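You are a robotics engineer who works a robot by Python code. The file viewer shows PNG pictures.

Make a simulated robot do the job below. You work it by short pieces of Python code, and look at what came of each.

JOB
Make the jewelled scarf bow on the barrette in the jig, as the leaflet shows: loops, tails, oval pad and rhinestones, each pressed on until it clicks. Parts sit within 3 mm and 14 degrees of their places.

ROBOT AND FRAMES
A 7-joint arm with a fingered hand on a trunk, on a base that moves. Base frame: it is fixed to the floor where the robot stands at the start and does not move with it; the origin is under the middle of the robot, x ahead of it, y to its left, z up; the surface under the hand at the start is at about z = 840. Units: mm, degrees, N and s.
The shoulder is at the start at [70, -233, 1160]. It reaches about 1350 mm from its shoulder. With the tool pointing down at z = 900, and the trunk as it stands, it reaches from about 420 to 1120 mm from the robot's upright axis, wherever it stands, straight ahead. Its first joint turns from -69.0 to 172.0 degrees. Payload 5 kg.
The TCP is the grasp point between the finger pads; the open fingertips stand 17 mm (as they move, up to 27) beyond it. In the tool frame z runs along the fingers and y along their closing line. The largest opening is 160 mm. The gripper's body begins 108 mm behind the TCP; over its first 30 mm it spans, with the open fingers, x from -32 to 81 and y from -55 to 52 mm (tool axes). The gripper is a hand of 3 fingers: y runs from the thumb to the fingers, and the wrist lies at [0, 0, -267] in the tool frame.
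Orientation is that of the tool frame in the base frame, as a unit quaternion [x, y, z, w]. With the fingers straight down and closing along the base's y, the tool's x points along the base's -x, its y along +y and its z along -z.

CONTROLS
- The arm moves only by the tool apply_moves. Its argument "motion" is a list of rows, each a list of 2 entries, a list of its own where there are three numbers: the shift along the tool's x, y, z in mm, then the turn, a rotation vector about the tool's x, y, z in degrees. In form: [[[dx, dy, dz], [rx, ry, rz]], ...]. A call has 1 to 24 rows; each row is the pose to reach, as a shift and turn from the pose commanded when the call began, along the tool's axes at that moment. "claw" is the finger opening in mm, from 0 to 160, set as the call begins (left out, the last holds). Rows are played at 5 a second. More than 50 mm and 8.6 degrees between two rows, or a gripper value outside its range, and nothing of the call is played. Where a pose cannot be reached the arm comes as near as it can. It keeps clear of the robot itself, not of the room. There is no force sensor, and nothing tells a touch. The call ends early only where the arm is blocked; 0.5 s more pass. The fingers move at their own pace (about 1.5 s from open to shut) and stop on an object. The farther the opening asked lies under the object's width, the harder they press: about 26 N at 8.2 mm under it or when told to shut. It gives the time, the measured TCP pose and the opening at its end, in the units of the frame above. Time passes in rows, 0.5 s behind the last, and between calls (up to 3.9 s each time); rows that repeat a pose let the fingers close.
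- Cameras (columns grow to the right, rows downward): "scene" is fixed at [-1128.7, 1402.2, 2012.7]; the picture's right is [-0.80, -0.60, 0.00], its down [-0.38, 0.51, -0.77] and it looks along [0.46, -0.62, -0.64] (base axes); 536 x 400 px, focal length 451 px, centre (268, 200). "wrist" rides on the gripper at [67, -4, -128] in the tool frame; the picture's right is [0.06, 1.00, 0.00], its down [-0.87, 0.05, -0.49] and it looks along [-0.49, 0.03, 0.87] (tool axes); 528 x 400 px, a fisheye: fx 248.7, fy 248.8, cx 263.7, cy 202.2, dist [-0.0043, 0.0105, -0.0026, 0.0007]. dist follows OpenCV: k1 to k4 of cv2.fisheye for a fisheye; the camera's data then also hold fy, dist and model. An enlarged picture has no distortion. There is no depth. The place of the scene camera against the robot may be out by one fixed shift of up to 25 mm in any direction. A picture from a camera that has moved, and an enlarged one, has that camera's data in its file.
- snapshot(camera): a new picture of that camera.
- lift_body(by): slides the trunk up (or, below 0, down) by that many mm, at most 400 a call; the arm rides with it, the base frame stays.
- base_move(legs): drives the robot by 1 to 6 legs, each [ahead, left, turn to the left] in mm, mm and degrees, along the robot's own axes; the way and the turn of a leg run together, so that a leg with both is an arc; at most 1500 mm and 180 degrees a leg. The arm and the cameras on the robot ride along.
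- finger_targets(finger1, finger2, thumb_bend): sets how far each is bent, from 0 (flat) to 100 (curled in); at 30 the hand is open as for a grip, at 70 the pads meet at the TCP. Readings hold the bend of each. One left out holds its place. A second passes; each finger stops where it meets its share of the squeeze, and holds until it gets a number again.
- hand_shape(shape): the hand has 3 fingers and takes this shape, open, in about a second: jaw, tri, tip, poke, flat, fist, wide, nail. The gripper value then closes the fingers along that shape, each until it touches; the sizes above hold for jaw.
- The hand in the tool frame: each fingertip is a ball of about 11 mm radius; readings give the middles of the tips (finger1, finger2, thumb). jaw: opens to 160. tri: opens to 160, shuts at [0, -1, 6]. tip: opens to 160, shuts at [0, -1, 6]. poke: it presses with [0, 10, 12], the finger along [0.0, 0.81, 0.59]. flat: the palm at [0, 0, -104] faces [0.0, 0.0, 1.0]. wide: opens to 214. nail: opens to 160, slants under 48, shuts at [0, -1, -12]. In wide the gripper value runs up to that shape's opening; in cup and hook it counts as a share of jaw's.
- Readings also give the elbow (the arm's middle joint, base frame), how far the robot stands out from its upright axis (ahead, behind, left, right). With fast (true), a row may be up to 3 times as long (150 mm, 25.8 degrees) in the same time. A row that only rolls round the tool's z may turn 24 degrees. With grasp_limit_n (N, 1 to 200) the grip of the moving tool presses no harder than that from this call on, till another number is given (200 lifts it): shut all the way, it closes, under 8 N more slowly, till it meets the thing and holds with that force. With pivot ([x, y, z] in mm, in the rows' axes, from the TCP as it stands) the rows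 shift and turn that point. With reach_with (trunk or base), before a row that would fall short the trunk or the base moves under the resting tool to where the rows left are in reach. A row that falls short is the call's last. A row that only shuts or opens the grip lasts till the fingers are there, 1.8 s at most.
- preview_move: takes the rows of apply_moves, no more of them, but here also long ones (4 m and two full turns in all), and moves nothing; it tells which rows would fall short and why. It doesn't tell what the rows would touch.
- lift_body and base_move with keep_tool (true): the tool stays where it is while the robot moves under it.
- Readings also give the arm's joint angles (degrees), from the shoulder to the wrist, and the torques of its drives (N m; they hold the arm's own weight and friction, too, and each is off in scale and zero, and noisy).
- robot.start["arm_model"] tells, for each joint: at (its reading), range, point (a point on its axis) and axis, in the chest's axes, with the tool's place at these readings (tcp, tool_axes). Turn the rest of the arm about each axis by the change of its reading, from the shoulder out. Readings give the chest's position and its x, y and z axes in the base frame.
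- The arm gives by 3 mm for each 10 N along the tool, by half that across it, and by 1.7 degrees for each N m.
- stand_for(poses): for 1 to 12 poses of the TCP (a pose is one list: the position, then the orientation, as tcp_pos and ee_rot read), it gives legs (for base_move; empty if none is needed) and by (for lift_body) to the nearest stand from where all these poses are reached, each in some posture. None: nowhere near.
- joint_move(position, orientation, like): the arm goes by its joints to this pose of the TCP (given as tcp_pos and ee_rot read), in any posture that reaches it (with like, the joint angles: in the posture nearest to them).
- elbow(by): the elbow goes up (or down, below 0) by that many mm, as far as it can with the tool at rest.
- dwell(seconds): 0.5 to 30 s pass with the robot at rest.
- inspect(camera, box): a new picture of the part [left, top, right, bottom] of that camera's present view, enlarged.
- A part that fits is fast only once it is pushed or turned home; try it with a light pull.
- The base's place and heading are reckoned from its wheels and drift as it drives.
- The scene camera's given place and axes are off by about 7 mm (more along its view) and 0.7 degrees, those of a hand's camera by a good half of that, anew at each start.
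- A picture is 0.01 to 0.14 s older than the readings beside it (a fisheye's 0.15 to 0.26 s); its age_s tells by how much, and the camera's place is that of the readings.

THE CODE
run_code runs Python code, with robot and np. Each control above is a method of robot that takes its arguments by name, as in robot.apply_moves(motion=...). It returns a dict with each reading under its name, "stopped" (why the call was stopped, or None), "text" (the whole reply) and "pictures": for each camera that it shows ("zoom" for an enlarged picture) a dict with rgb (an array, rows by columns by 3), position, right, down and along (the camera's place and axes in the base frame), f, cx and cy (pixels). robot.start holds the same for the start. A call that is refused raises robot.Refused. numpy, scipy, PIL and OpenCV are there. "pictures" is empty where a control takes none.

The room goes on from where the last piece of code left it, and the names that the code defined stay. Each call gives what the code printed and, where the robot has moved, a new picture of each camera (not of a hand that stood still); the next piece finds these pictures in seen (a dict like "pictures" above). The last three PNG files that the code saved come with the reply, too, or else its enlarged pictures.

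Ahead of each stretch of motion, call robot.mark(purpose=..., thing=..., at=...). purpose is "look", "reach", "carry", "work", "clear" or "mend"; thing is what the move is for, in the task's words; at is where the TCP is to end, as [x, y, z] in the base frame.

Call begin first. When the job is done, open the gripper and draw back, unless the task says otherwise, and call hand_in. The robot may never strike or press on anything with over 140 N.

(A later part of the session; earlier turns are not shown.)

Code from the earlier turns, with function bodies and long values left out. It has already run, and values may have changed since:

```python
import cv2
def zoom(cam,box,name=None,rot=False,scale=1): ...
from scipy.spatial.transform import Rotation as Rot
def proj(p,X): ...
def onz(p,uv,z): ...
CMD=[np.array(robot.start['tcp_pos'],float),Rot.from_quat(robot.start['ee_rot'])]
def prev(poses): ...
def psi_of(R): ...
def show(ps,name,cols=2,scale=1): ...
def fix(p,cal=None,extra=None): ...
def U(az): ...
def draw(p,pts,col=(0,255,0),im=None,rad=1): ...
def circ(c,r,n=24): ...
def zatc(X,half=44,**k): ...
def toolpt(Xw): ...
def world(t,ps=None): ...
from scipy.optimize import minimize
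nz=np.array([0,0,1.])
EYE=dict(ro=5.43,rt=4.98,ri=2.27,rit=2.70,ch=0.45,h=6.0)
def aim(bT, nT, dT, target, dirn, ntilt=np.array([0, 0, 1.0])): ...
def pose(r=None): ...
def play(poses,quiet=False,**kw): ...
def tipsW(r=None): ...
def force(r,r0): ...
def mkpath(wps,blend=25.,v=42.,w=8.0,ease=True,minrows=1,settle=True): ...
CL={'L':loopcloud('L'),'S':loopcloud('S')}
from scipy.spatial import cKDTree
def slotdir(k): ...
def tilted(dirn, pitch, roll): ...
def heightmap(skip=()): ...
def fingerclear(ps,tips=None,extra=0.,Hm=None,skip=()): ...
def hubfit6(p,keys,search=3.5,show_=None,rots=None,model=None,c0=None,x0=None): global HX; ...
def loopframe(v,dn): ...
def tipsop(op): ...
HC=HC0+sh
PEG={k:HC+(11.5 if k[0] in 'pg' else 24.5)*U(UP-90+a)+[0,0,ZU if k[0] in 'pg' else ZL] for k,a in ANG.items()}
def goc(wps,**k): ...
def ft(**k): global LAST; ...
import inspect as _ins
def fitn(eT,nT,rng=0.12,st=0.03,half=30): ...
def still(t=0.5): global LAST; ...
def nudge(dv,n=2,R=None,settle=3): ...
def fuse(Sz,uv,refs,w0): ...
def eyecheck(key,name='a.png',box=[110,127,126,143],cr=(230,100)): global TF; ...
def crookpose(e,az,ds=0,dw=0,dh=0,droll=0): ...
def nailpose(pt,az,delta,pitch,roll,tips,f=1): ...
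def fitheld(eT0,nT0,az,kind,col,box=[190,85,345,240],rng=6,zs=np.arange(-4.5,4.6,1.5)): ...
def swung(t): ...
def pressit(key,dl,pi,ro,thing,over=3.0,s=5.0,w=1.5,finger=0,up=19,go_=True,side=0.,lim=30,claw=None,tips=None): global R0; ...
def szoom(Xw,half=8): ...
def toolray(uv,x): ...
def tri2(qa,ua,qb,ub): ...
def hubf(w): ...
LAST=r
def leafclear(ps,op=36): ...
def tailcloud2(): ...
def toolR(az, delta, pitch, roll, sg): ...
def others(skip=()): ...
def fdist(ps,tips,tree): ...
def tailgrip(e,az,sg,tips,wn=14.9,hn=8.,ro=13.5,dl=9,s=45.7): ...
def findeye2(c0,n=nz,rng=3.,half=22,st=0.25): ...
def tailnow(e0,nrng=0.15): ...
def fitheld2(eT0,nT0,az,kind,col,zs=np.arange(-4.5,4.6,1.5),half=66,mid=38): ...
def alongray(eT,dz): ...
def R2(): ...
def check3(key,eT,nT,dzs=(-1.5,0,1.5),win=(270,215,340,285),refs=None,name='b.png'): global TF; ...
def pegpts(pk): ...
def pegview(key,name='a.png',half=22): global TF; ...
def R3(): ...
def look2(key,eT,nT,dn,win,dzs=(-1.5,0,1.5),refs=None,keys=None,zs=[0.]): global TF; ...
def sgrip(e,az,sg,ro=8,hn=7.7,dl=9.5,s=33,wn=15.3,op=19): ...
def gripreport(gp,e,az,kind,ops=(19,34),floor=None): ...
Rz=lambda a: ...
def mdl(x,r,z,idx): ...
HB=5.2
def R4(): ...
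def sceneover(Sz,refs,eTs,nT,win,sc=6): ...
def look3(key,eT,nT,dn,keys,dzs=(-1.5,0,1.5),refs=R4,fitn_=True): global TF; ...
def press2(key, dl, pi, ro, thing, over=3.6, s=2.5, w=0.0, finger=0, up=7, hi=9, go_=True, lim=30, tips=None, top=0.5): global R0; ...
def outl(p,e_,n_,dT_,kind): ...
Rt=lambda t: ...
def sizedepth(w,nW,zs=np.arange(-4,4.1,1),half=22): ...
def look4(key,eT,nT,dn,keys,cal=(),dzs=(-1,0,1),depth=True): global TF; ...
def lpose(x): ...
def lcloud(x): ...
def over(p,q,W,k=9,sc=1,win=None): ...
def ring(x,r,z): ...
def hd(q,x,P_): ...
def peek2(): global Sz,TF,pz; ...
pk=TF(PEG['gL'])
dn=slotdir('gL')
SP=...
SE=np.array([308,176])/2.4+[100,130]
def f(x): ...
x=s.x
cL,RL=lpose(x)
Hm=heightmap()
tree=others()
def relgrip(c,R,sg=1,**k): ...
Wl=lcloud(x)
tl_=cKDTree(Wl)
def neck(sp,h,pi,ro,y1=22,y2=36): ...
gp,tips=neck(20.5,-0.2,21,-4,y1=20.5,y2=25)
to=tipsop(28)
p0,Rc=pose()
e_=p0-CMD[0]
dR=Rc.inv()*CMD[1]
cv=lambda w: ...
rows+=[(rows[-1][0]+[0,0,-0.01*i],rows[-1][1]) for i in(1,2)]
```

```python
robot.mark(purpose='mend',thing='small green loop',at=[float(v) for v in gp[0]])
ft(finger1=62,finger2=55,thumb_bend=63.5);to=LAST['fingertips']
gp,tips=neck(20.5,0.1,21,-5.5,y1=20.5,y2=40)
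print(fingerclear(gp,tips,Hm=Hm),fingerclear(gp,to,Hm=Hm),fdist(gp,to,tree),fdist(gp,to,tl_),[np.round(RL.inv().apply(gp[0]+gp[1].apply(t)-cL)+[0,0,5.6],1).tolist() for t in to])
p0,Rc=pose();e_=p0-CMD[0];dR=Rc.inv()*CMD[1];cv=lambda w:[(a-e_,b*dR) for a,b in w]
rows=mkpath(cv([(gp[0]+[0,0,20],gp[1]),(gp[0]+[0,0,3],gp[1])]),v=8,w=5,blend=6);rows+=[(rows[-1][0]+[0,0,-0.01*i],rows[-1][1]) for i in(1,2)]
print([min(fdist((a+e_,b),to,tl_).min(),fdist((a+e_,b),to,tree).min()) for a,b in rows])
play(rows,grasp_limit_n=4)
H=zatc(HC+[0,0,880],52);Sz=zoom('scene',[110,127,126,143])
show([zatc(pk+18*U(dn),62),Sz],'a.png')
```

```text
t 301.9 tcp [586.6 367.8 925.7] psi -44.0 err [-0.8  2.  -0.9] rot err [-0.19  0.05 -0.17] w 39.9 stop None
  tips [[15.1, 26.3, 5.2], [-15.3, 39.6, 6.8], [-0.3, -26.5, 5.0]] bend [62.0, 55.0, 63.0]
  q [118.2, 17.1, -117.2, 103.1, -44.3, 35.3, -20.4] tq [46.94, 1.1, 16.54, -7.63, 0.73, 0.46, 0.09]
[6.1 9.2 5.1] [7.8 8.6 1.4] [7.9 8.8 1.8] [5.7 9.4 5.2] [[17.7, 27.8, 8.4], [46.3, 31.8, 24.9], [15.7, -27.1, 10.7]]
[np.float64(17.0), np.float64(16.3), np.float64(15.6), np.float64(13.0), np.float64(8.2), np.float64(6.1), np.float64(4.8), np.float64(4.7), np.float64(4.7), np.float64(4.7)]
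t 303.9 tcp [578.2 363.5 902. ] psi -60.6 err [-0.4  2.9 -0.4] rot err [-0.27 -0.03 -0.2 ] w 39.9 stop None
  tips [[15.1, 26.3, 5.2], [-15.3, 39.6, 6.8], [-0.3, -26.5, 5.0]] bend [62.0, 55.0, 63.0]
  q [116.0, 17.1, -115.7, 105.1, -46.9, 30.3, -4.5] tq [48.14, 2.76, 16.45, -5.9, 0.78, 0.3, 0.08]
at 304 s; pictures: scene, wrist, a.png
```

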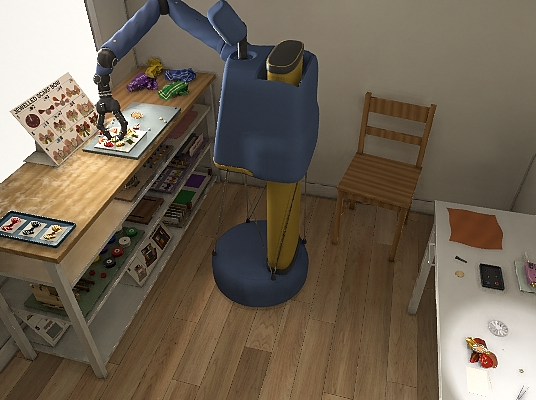

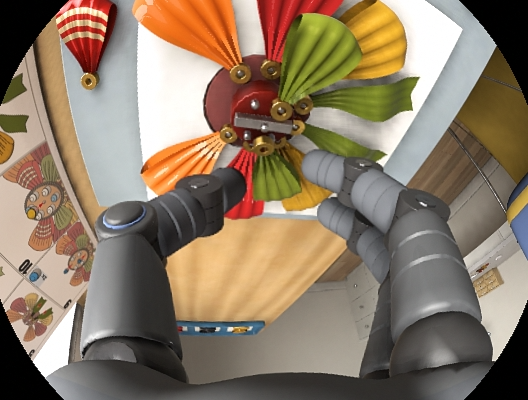

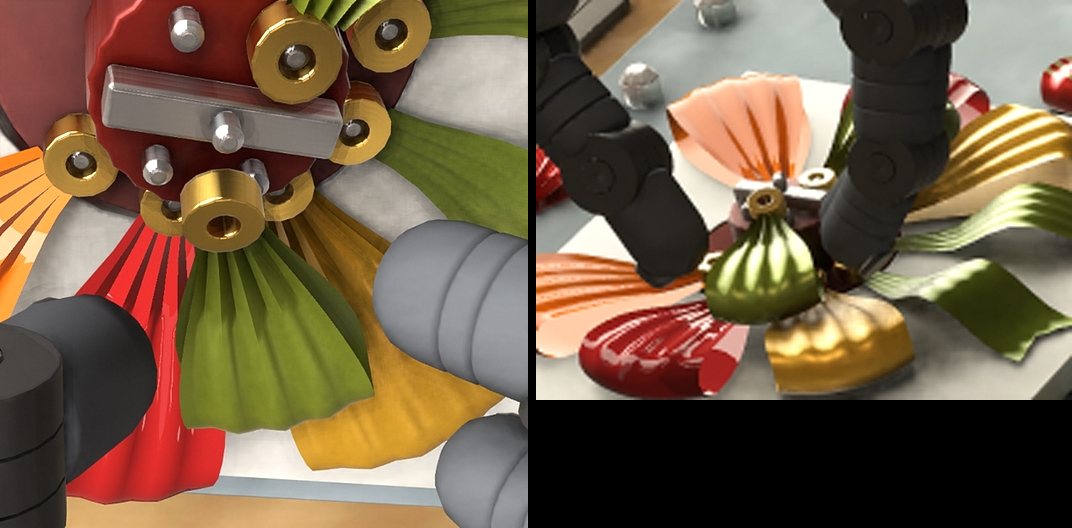

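```python
KG=['pR','pL','c','gR','oL','dR','oR','tR']
xh,TF,n,rms=hubfit6(H,KG);print(np.round(xh,2),rms);pk=TF(PEG['gL']);dn=slotdir('gL')
Fz=zatc(pk+18*U(dn),62);qF=fix(Fz);Rr=pose()[1]
cL,RL=lpose(x);c0,s_,_=findeye2(cL,RL.apply(nz),rng=2.5);e_,n_,sc,iv=fitn(toolpt(c0),Rr.inv().apply(RL.apply(nz)),rng=0.06,half=22);nW=Rr.apply(n_)
r0=[(TF(PEG['gR'])+[0,0,.5],(100+434/2.4,130+112/2.4))];off=np.mean([np.array(u_)-proj(Sz,X_)[0] for X_,u_ in r0],0);Sq=dict(Sz);Sq['cx']=Sz['cx']+off[0];Sq['cy']=Sz['cy']+off[1]
WP=np.array([(181,410),(179,350),(182,290),(374,392),(368,330),(320,268),(205,425),(250,432),(320,415)]);uvE=proj(qF,world(e_))[0]
def f(x):
    c,R=lpose(x);return np.r_[(proj(qF,c)[0]-uvE)/6*3,(proj(Sq,c)[0]-SE)/3.1,hd(Sq,x,SP)/3.1*.5,hd(qF,x,WP)/5.5*.6,(R.apply(nz)-nW)*15]
s=minimize(lambda x:(f(x)**2).sum(),x,method='Nelder-Mead',options=dict(initial_simplex=np.vstack([x,x+np.diag([1,1,1,3,3,3])]),maxfev=2000));x=s.x;print(np.round(x,1),s.fun);cL,RL=lpose(x)
print([np.round(RL.inv().apply(t-cL)+[0,0,5.6],1).tolist() for t in tipsW()])
def balls(p,q,im,sc=1,o=(0,0)):
    for t,r in zip(tipsW(),(11,11,11.7)):
        d=t-q['position'];d/=np.linalg.norm(d);Q=Rot.align_vectors([d],[nz])[0]
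        for u,v in (proj(q,t+Q.apply(circ([0,0,0],r,48)))-o)*sc:cv2.circle(im,(int(u),int(v)),1,(255,0,255),-1)
    return im
show([iv,balls(Fz,qF,over(Fz,qF,lcloud(x))),balls(Sz,Sq,over(Sz,Sq,lcloud(x),3,1.65,(70,100,390,400)),1.65,(70,100))],'a.png',cols=3)
```

```text
[-1.79 -1.59  1.1  -0.03 -0.1  -0.49] 0.4849806292295523
[  2.8  -4.9   3.5   9.8 -10.6   5.6] 3.5106478264966
[[17.9, 27.7, 11.1], [46.9, 31.1, 27.0], [14.9, -27.2, 13.9]]
at 304 s; pictures: a.png
```

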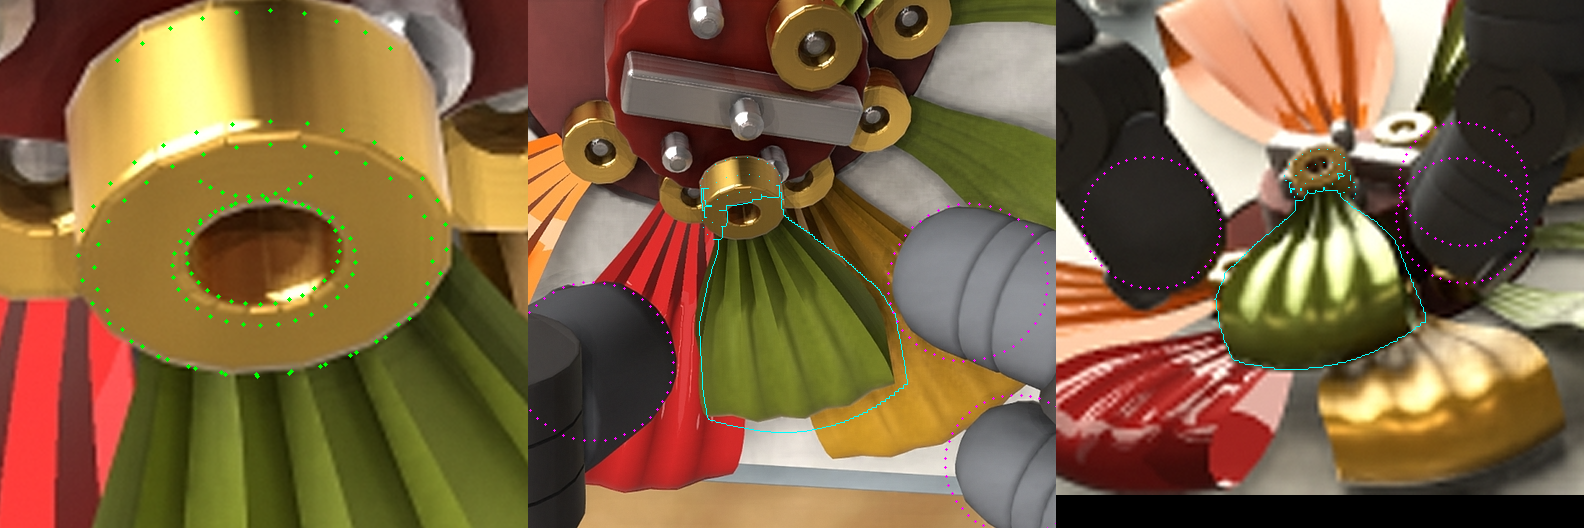

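```python
Hm=heightmap();print(fingerclear((pose()[0]-[0,0,3.6],pose()[1]),Hm=Hm))
nudge([0,0,-3.6],n=3,settle=1)
ft(finger1=70,thumb_bend=70)
def seeloop(dzs=None):
    global Fz,qF,Sz,TF,pk
    H=zatc(HC+[0,0,880],52);xh,TF,n,rms=hubfit6(H,KG);print('hub',np.round(xh,2),round(rms,2));pk=TF(PEG['gL'])
    Fz=zatc(pk+18*U(dn),62);qF=fix(Fz);Sz=zoom('scene',[110,127,126,143])
    show([Fz,cv2.resize(Sz['rgb'][130:350,110:330],None,fx=2.4,fy=2.4,interpolation=cv2.INTER_CUBIC)],'a.png')
seeloop();print([np.round(RL.inv().apply(t-cL)+[0,0,5.6],1).tolist() for t in tipsW()])
```

```text
[7.7 8.3 0.7]
t 304.9 tcp [577.9 362.5 899.3] psi -60.6 err [-0.7  1.9  0.5] rot err [-0.27 -0.03 -0.2 ] w 39.9 stop None
  tips [[15.1, 26.3, 5.2], [-15.3, 39.6, 6.8], [-0.3, -26.5, 5.0]] bend [62.0, 55.0, 63.0]
  q [115.7, 17.1, -115.9, 105.1, -46.8, 30.1, -4.7] tq [48.56, 2.84, 16.59, -5.9, 0.61, 0.23, 0.18]
t 306.2 tcp [577.9 362.6 899.4] psi -60.6 err [-0.7  2.   0.6] rot err [-0.27 -0.03 -0.2 ] w 30.0 stop None
  tips [[14.6, 20.4, 6.0], [-15.3, 39.6, 6.8], [0.2, -21.0, 5.0]] bend [65.0, 55.0, 65.0]
  q [115.7, 17.1, -115.9, 105.1, -46.8, 30.1, -4.7] tq [48.76, 3.26, 15.7, -6.53, 0.62, 0.33, 0.04]
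hub [-1.27 -1.54  0.25 -0.13  0.35  0.08] 0.7
[[17.1, 20.6, 4.9], [47.0, 29.9, 21.7], [16.1, -23.0, 9.0]]
at 306 s; pictures: scene, wrist, a.png
```

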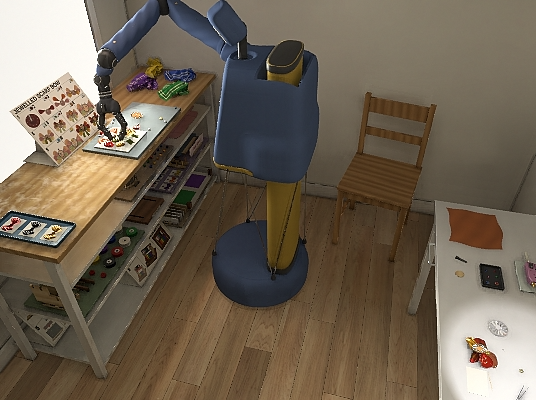

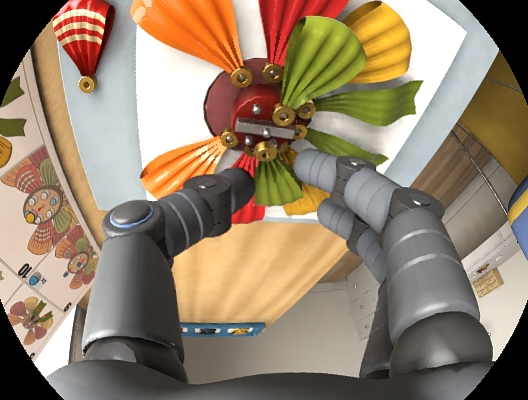

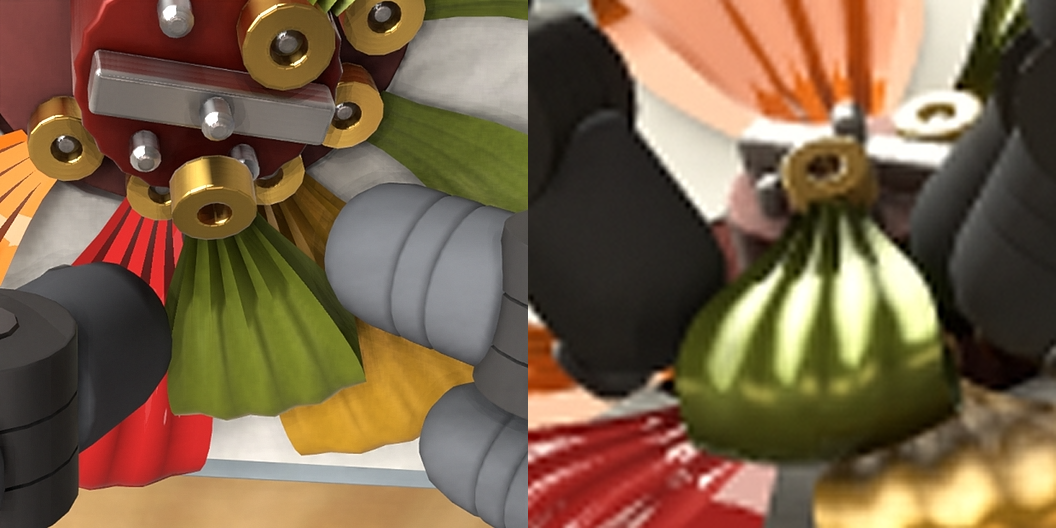

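```python
def fitpose(x,SE,SP=None,WP=None,rng=3.):
    global Sq
    Rr=pose()[1];cL,RL=lpose(x);c0,s_,_=findeye2(cL,RL.apply(nz),rng=rng);e_,n_,sc,iv=fitn(toolpt(c0),Rr.inv().apply(RL.apply(nz)),rng=0.09,half=22);nW=Rr.apply(n_)
    r0=[(TF(PEG['gR'])+[0,0,.5],(280.8,176.7))];off=np.mean([np.array(u_)-proj(Sz,X_)[0] for X_,u_ in r0],0);Sq=dict(Sz);Sq['cx']=Sz['cx']+off[0];Sq['cy']=Sz['cy']+off[1]
    uvE=proj(qF,world(e_))[0]
    def f(y):
        c,R=lpose(y);r=[(proj(qF,c)[0]-uvE)/6*3,(proj(Sq,c)[0]-SE)/3.1,(R.apply(nz)-nW)*15,(y[3:]-x[3:])*0.03]
        if SP is not None:r.append(hd(Sq,y,SP)/3.1*.5)
        if WP is not None:r.append(hd(qF,y,WP)/5.5*.5)
        return np.concatenate(r)
    s=minimize(lambda y:(f(y)**2).sum(),x,method='Nelder-Mead',options=dict(initial_simplex=np.vstack([x,x+np.diag([1,1,1,3,3,3])]),maxfev=2000));y=s.x;c,R=lpose(y)
    print('pose',np.round(y,1),round(s.fun,1),'bottom',loopframe(c-HB*R.apply(nz)-pk,dn),'n eyelet',loopframe(nW,dn),round(sc,1))
    show([iv,over(Fz,qF,lcloud(y)),over(Sz,Sq,lcloud(y),3,2.4,(110,130,330,350))],'a.png',cols=3);return y
sp=lambda L:(np.array(L,float)-[528,0])/2.4+[110,130]
x=fitpose(x,sp([826,165]),sp([(680,380),(684,430),(705,452),(770,462),(850,456),(920,435),(957,405),(955,365),(925,290),(705,305)]),np.array([(171,410),(169,340),(364,378),(355,320),(205,415),(260,415),(320,398)]))
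```

```text
pose [  1.6  -4.8   4.6   8.9 -14.3   4.2] 8.6 bottom [ 0.31 -4.64 -0.38] n eyelet [ 0.18 -0.06  0.98] 15.1
at 306 s; pictures: a.png
```

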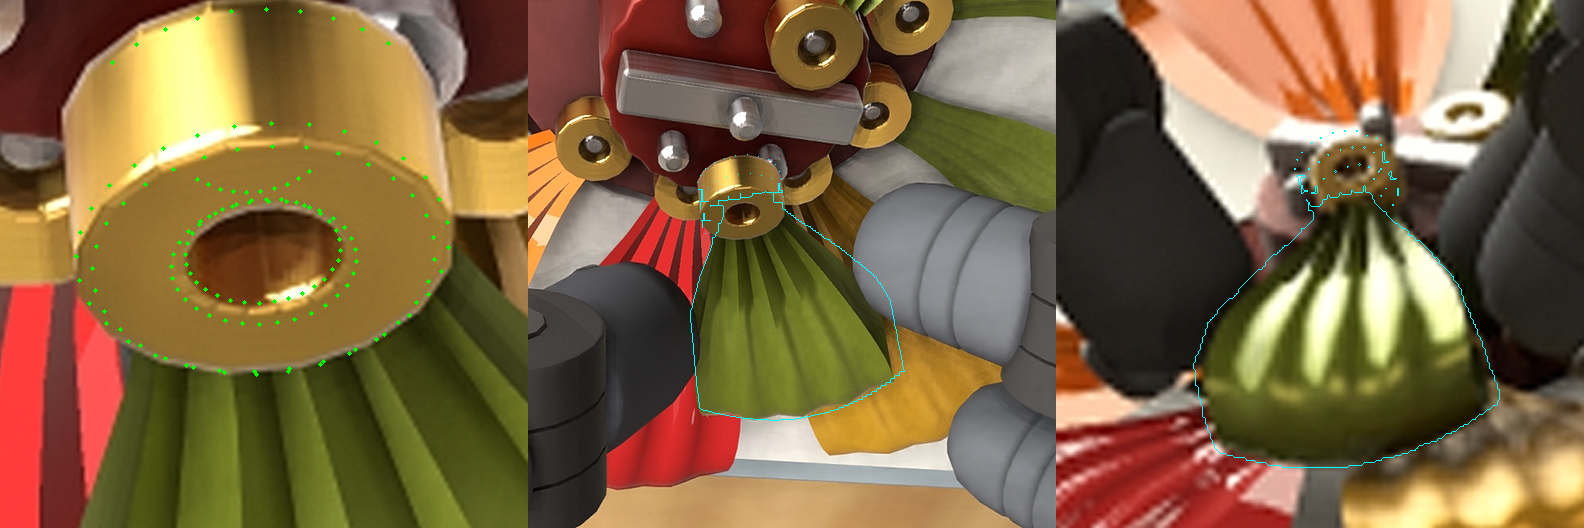

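```python
cL,RL=lpose(x);eT=toolpt(cL+0.4*U(dn+90));Rr=pose()[1];nT=Rr.inv().apply(RL.apply(nz));dT=Rr.inv().apply(RL.apply([1,0,0]))
tp=aim(eT-HB*nT,nT,dT,pk+[0,0,2.5],dn+1,tilted(dn+1,-8,3));fp=(tp[0]-[0,0,5.5],tp[1]);print(fingerclear(tp,Hm=Hm),fingerclear(fp,Hm=Hm),fingerclear(fp,Hm=Hm,extra=4),leafclear(tp))
robot.mark(purpose='mend',thing='small green loop',at=[float(v) for v in fp[0]])
p0,Rc=pose();goc([(p0+[0,0,3.5],Rc),tp],v=2.5,w=2.5,blend=1.5);still()
seeloop()
```

```text
[10.5 13.9  8.6] [5.  8.4 3.1] [ 4.2  8.9 -0.1] 120.9
t 308.0 tcp [579.  358.7 904.2] psi -68.5 err [ 0.2  0.4 -0.2] rot err [ 0.12 -0.11 -0.11] w 23.8 stop None
  tips [[15.3, 18.9, 6.6], [-15.3, 39.6, 6.8], [-0.1, -16.3, 6.2]] bend [65.0, 55.0, 69.0]
  q [112.8, 22.8, -113.0, 108.2, -43.4, 26.1, 1.4] tq [47.92, 1.17, 17.42, -4.54, 0.88, 0.08, -0.06]
hub [-0.6  -1.36  1.65  0.33 -0.06 -0.28] 0.73
at 309 s; pictures: scene, wrist, a.png
```

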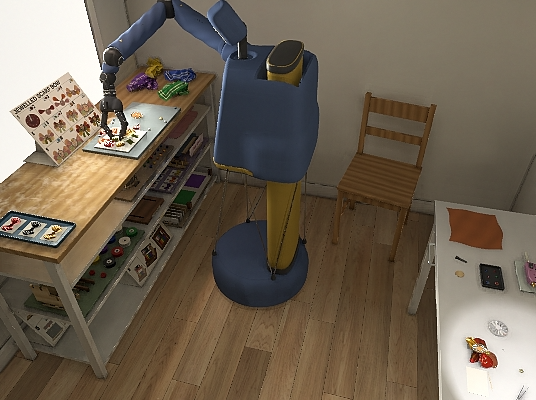

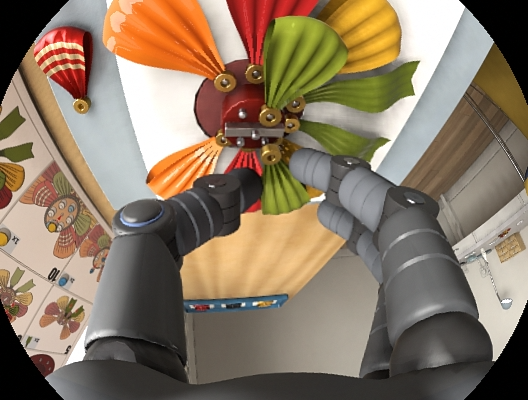

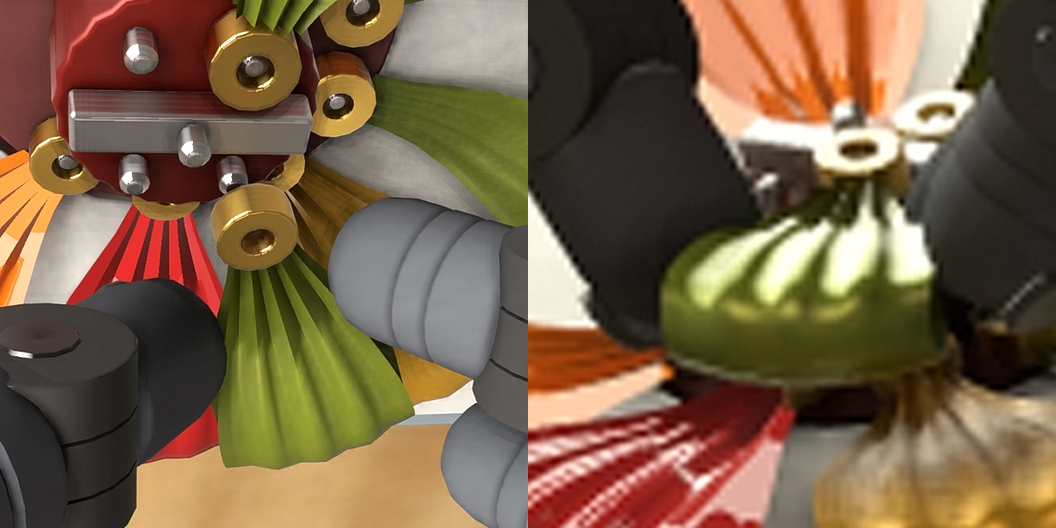

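```python
x0=np.array([4,0,5,2,2,-3.])
w0=onz(qF,(255,240),pk[2]+5);x0[:3]=loopframe(w0-pk,dn);print(x0)
x=fitpose(x0,sp([857,149]),sp([(660,300),(663,345),(700,368),(790,385),(870,382),(935,362),(672,262)]),np.array([(222,462),(218,400),(413,408),(400,368),(260,467),(330,458),(380,435)]))
cL,RL=lpose(x);print([np.round(RL.inv().apply(t-cL)+[0,0,5.6],1).tolist() for t in tipsW()])
```

```text
[ 5.1   1.16  5.    2.    2.   -3.  ]
pose [ 3.1  1.5  7.6  2.  -2.  -2.7] 2.7 bottom [2.91 1.27 2.43] n eyelet [-0.01  0.04  1.  ] 15.7
[[15.0, 17.6, 5.1], [46.2, 26.1, 22.9], [17.2, -20.8, 5.1]]
at 309 s; pictures: a.png
```

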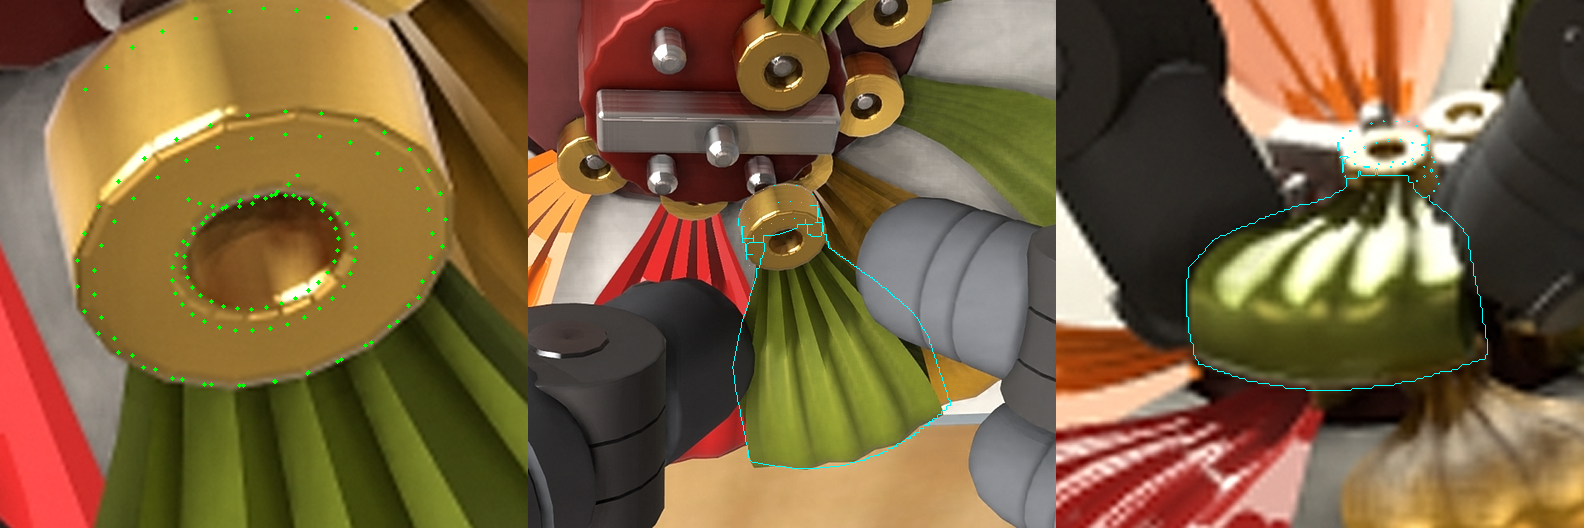

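```python
def eyepts(q,c,n,E=None):
    E=E or EYE
    a=np.linspace(0,2*np.pi,64,endpoint=False);Rr=Rot.align_vectors([n],[[0,0,1]])[0]
    cs=Rr.apply(np.c_[np.cos(a),np.sin(a),0*a]);v=q['position']-c;v/=np.linalg.norm(v)
    vt=v-n*(v@n);vt/=max(np.linalg.norm(vt),1e-9);vb=np.cross(n,vt)
    out=[(c+cs*E['rt'],cs,0.5),(c+cs*E['rit'],cs,0.5),(c-n*E['ch']+cs*E['ro'],cs,1.),(c-n*E['ch']+cs*E['ri'],cs,1.)]
    b=np.radians(np.linspace(-50,50,20));cb=np.cos(b)[:,None]*vt+np.sin(b)[:,None]*vb
    out.append((c-n*(E['hb']-E['ch'])-cb*E['ri'],cb,0.5))
    b=np.radians(np.linspace(-75,75,30));cb=np.cos(b)[:,None]*vt+np.sin(b)[:,None]*vb
    out.append((c-n*(E['h']-E['ch'])+cb*E['ro'],cb,0.4))
    return out
EYE['hb']=5.1;EYE['h']=5.9;HB=5.85;ST=1.1
src=_ins.getsource(fitpose).replace("[0,0,.5]","[0,0,ST]");exec(src)
def lcloud(x):c,R=lpose(x);return c+R.apply(CL['S']-[0,0,5.9])
x=fitpose(x,sp([857,149]),None,None)
cL,RL=lpose(x);d=cL-HB*RL.apply(nz)-pk;print(loopframe(d,dn))
p0,Rc=CMD[0].copy(),CMD[1];dv=-d+[0,0,-0.6]
play([(p0+np.r_[dv[:2]*a,dv[2]*b],Rc) for a,b in((0.45,0.05),(0.85,0.2),(1,0.5),(1,0.85),(1,1),(1,1.001),(1,1.002),(1,1.003))])
seeloop()
```

```text
pose [ 2.7  1.7  8.   2.1  0.5 -3.8] 0.0 bottom [2.78 1.27 2.14] n eyelet [-0.01  0.07  1.  ] 17.1
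[2.78 1.27 2.14]
t 310.2 tcp [580.8 358.7 901.5] psi -68.4 err [-0.8  1.7 -0.1] rot err [ 0.11 -0.08 -0.17] w 23.8 stop None
  tips [[15.3, 18.9, 6.6], [-15.3, 39.6, 6.8], [-0.1, -16.3, 6.2]] bend [65.0, 55.0, 69.0]
  q [112.6, 22.9, -113.2, 108.0, -43.3, 26.1, 1.0] tq [47.53, 0.85, 17.27, -5.46, 0.76, 0.29, 0.12]
hub [-1.1  -2.27  1.18  0.18  0.08 -0.04] 0.52
at 310 s; pictures: scene, wrist, a.png
```

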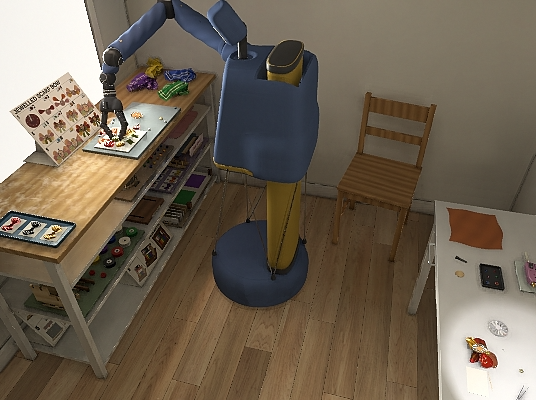

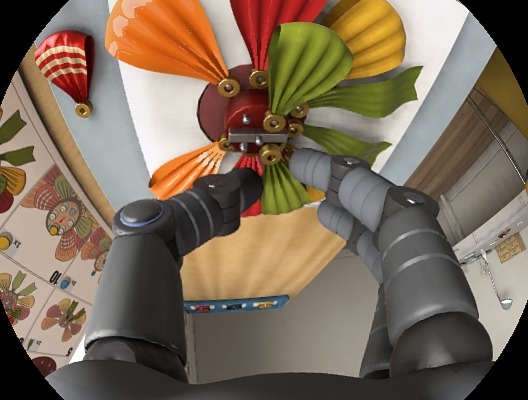

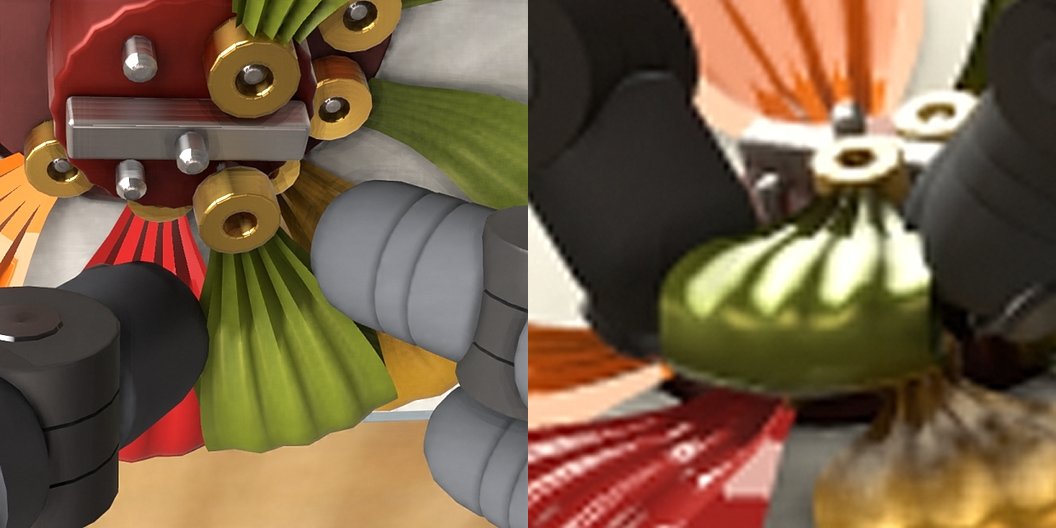

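```python
x0=x.copy();x0[:3]=[0,0.4,5.3]
x=fitpose(x0,sp([856,158]),None,None)
cL,RL=lpose(x);pz=zatc(pk,22)
im=cv2.resize(Sz['rgb'][160:230,190:300],None,fx=7,fy=7,interpolation=cv2.INTER_CUBIC)
for pts,col in((cL+RL.apply(circ([0,0,-.2],5.3,32)),(0,255,0)),(TF(PEG['gR'])+circ([0,0,ST-.2],5.3,32),(0,255,0)),(np.array([TF(PEG[k]) for k in('c','pL','gL')]),(0,128,255))):
    for u,v in (proj(Sq,pts)-[190,160])*7:cv2.circle(im,(int(u),int(v)),2,col,-1)
show([im,draw(pz,np.r_[pegpts(pk),cL+RL.apply(circ([0,0,-HB],2.3,24))])],'b.png')
```

```text
pose [ 0.6  0.4  5.5  2.1  0.5 -3.8] 0.0 bottom [ 0.63 -0.   -0.32] n eyelet [-0.01  0.07  1.  ] 17.3
at 310 s; pictures: a.png, b.png
```

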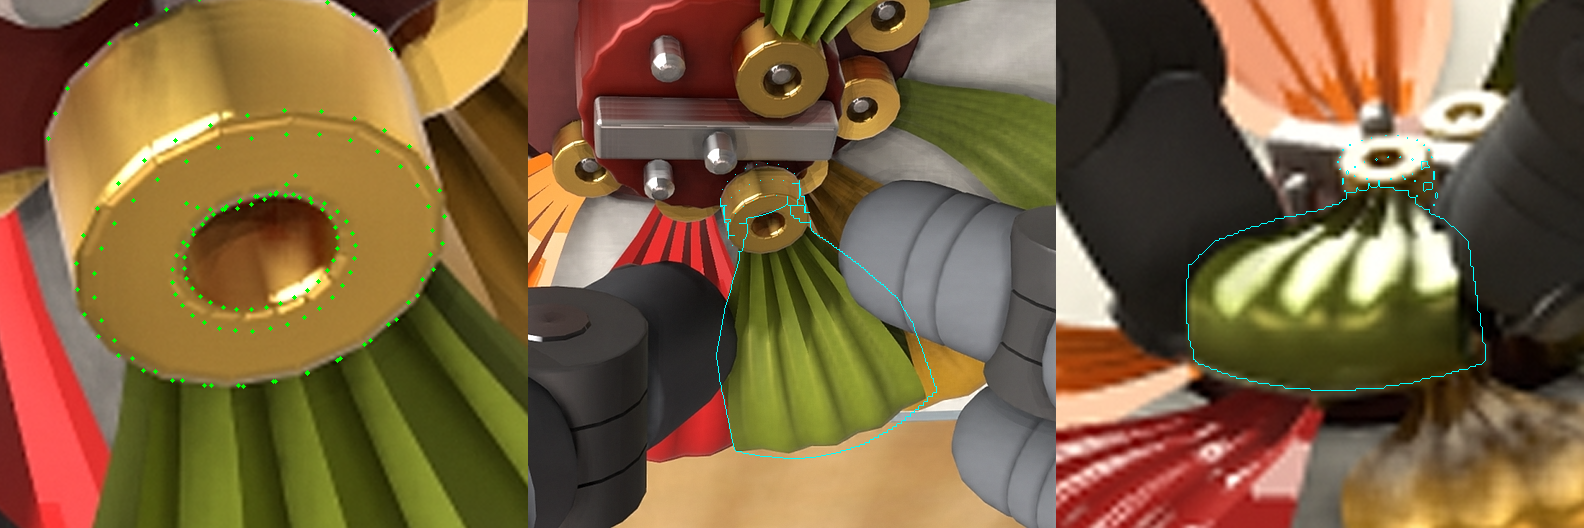

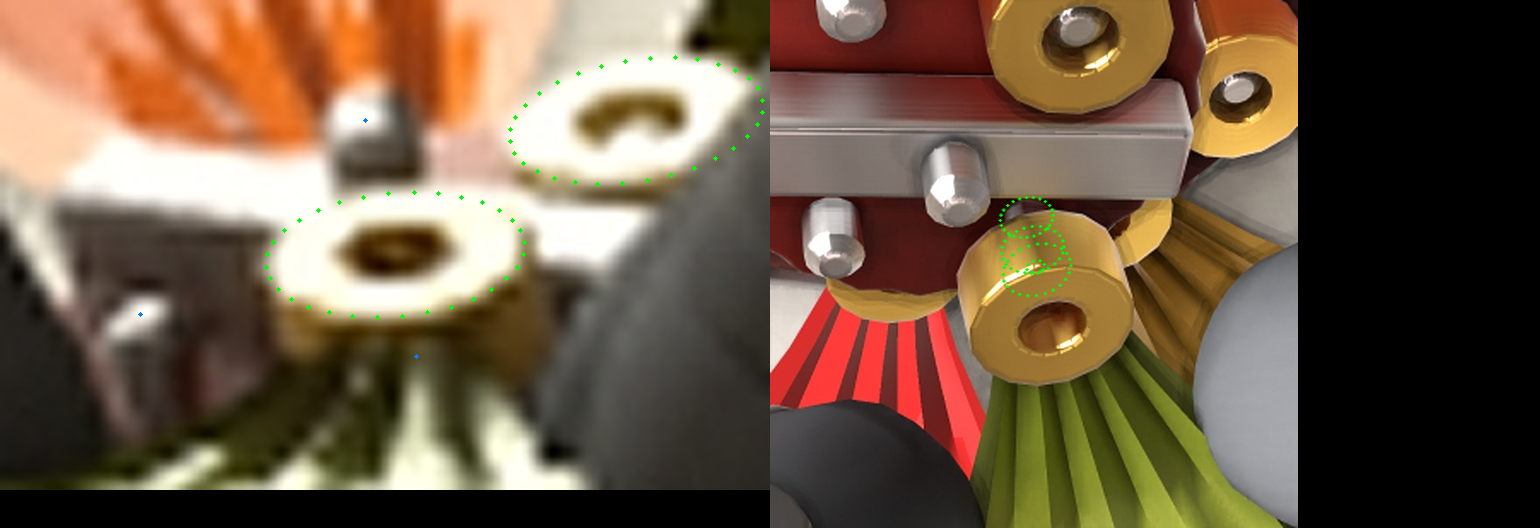

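```python
p0,Rc=CMD[0].copy(),CMD[1];dv=-0.75*U(dn)+[0,0,-2.7]
play([(p0+np.r_[dv[:2]*a,dv[2]*b],Rc) for a,b in((0.8,0.05),(1,0.3),(1,0.7),(1,1),(1,1.001),(1,1.002),(1,1.003))])
seeloop();print(fingerclear(pose(),Hm=Hm))
```

```text
t 311.7 tcp [581.3 359.2 898.9] psi -68.4 err [-0.8  2.7 -0. ] rot err [ 0.11 -0.08 -0.17] w 23.8 stop None
  tips [[15.3, 18.9, 6.6], [-15.3, 39.6, 6.8], [-0.1, -16.3, 6.2]] bend [65.0, 55.0, 69.0]
  q [112.5, 22.9, -113.2, 108.0, -43.3, 26.0, 0.9] tq [48.09, 0.25, 17.45, -4.28, 0.79, 0.43, 0.1]
hub [-0.36 -0.22  1.62  0.14 -0.05 -0.07] 0.62
[ 6.2 10.5  5. ]
at 312 s; pictures: scene, wrist, a.png
```

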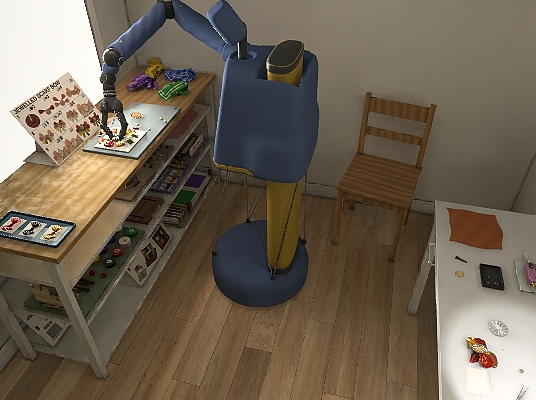

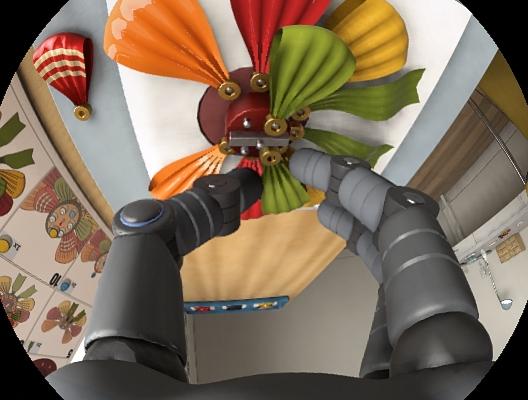

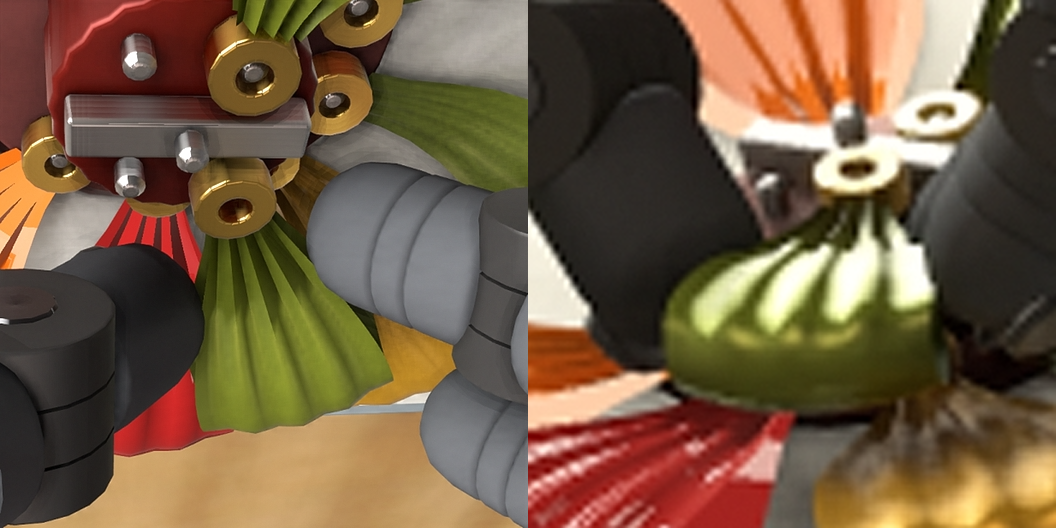

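```python
x0=x.copy();x0[:3]=[0,0.4,3.3]
x=fitpose(x0,sp([856,169.5]),None,None)
cL,RL=lpose(x);print([np.round(RL.inv().apply(t-cL)+[0,0,5.9],1).tolist() for t in tipsW()])
```

```text
pose [ 0.1  0.   3.6  2.2  0.9 -2.4] 0.0 bottom [ 0.21 -0.23 -2.21] n eyelet [-0.02  0.04  1.  ] 16.2
[[15.3, 17.6, 3.5], [47.4, 26.1, 19.7], [17.5, -20.8, 3.7]]
at 312 s; pictures: a.png
```

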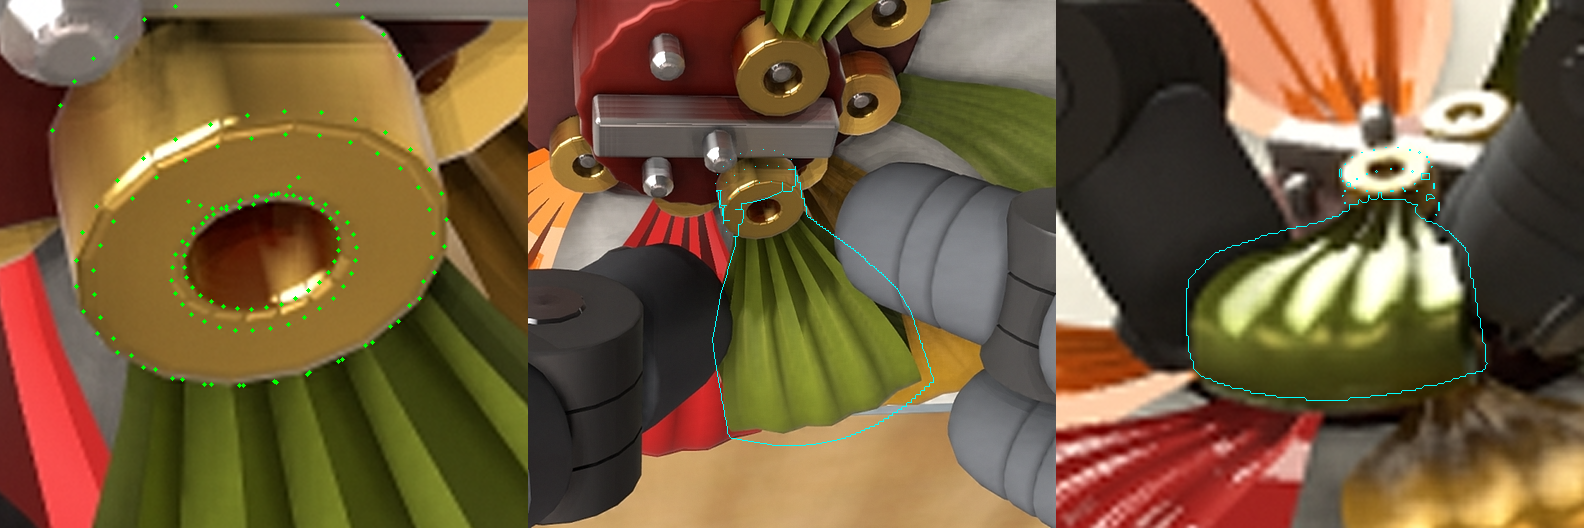

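```python
robot.mark(purpose='work',thing='small green loop',at=[float(v) for v in pose()[0]-[0,0,3]])
R0=dict(LAST);p0,Rc=CMD[0].copy(),CMD[1]
play([(p0+[0,0,-b],Rc) for b in(1,2,3,3.001,3.002,3.003)]);print(force(LAST,R0))
seeloop();print(fingerclear(pose(),Hm=Hm))
```

```text
t 313.0 tcp [581.7 357.9 896.7] psi -68.5 err [-0.4  1.4  0.8] rot err [ 0.12 -0.11 -0.11] w 24.2 stop None
  tips [[15.3, 18.9, 6.6], [-15.3, 39.6, 6.8], [-0.1, -16.3, 6.2]] bend [65.0, 55.0, 69.0]
  q [112.3, 22.9, -113.3, 108.0, -43.3, 25.8, 0.8] tq [46.98, -0.42, 18.15, -4.05, 0.61, 0.41, 0.12]
[ 0.2 -0.3  1.2]
hub [-0.89 -0.67  0.47 -0.19 -0.26 -0.07] 0.8
[2.1 7.4 3.7]
at 313 s; pictures: scene, wrist, a.png
```

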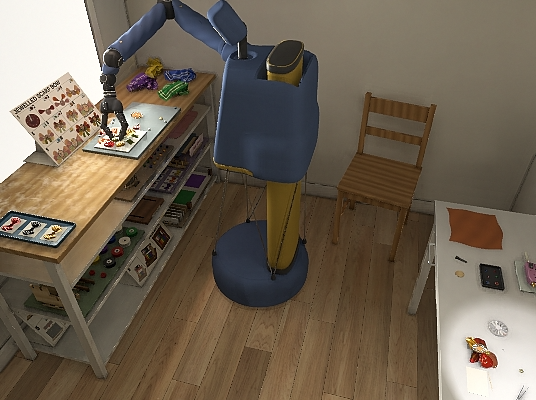

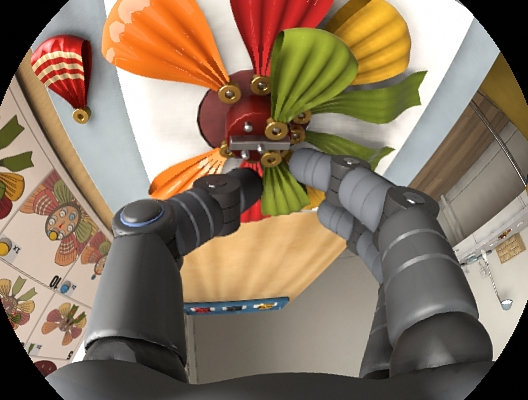

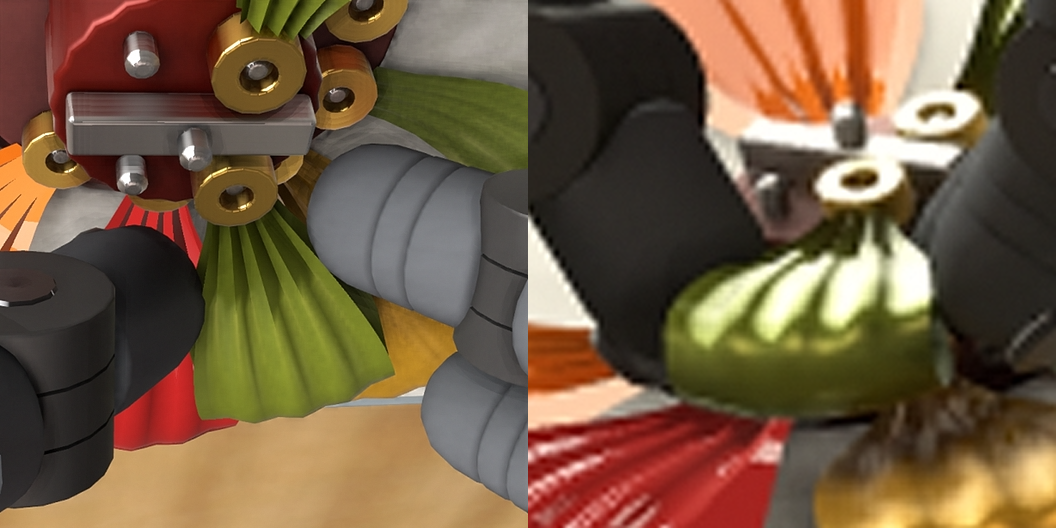

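```python
p0,Rc=CMD[0].copy(),CMD[1]
play([(p0+[0,0,-b],Rc) for b in(0.8,1.4,1.401,1.402,1.403)]);print(force(LAST,R0))
seeloop();print(fingerclear(pose(),Hm=Hm))
```

```text
t 314.1 tcp [581.9 358.7 895.9] psi -68.5 err [-0.2  2.2  1.4] rot err [ 0.12 -0.11 -0.11] w 23.9 stop None
  tips [[15.3, 18.9, 6.6], [-15.3, 39.6, 6.8], [0.2, -16.3, 5.6]] bend [65.0, 55.0, 69.0]
  q [112.2, 22.8, -113.3, 107.9, -43.3, 25.7, 0.7] tq [47.05, 1.68, 17.84, -3.87, 0.73, 0.15, 0.0]
[-0.6 -0.1  0.9]
hub [-1.17 -2.    1.1  -0.19 -0.33 -0.12] 0.93
[0.3 6.9 3. ]
at 314 s; pictures: scene, wrist, a.png
```

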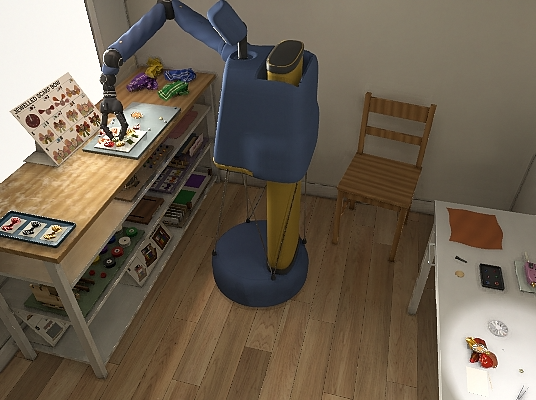

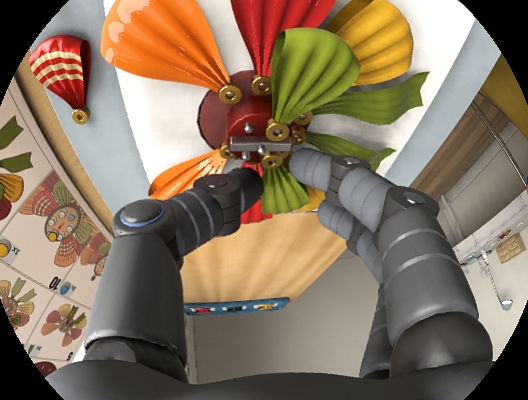

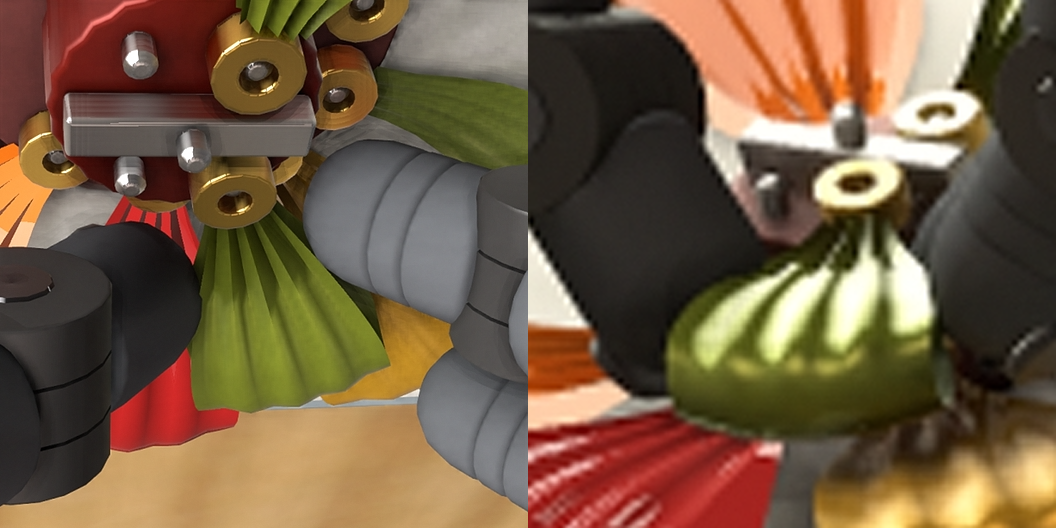

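```python
robot.mark(purpose='clear',thing='small green loop',at=[float(v) for v in pose()[0]+[0,0,1.8]])
p0,Rc=CMD[0].copy(),CMD[1]
play([(p0+[0,0,b],Rc) for b in(1.0,1.8)])
ft(finger1=62,thumb_bend=65.5)
seeloop();print(fingerclear(pose(),Hm=Hm))
```

```text
t 314.9 tcp [581.6 359.  896.5] psi -68.4 err [-0.5  2.5  0.2] rot err [ 0.11 -0.08 -0.17] w 23.9 stop None
  tips [[15.3, 18.9, 6.6], [-15.3, 39.6, 6.8], [0.2, -16.3, 5.6]] bend [65.0, 55.0, 69.0]
  q [112.6, 22.7, -113.9, 108.0, -42.6, 25.9, 1.0] tq [47.04, -0.15, 18.95, -5.21, 0.67, 0.34, 0.17]
t 316.0 tcp [581.7 358.9 896.3] psi -68.4 err [-0.4  2.4 -0. ] rot err [ 0.11 -0.08 -0.17] w 35.6 stop None
  tips [[14.8, 25.8, 5.6], [-15.3, 39.6, 6.8], [-0.6, -21.9, 4.8]] bend [62.0, 55.0, 65.0]
  q [112.6, 22.7, -113.9, 108.0, -42.6, 25.8, 1.0] tq [47.64, 0.68, 15.95, -4.58, 0.81, 0.28, 0.04]
hub [-0.11 -0.71  1.41 -0.21 -0.46 -0.2 ] 0.71
[ 3.4  7.5 -0.2]
at 316 s; pictures: scene, wrist, a.png
```

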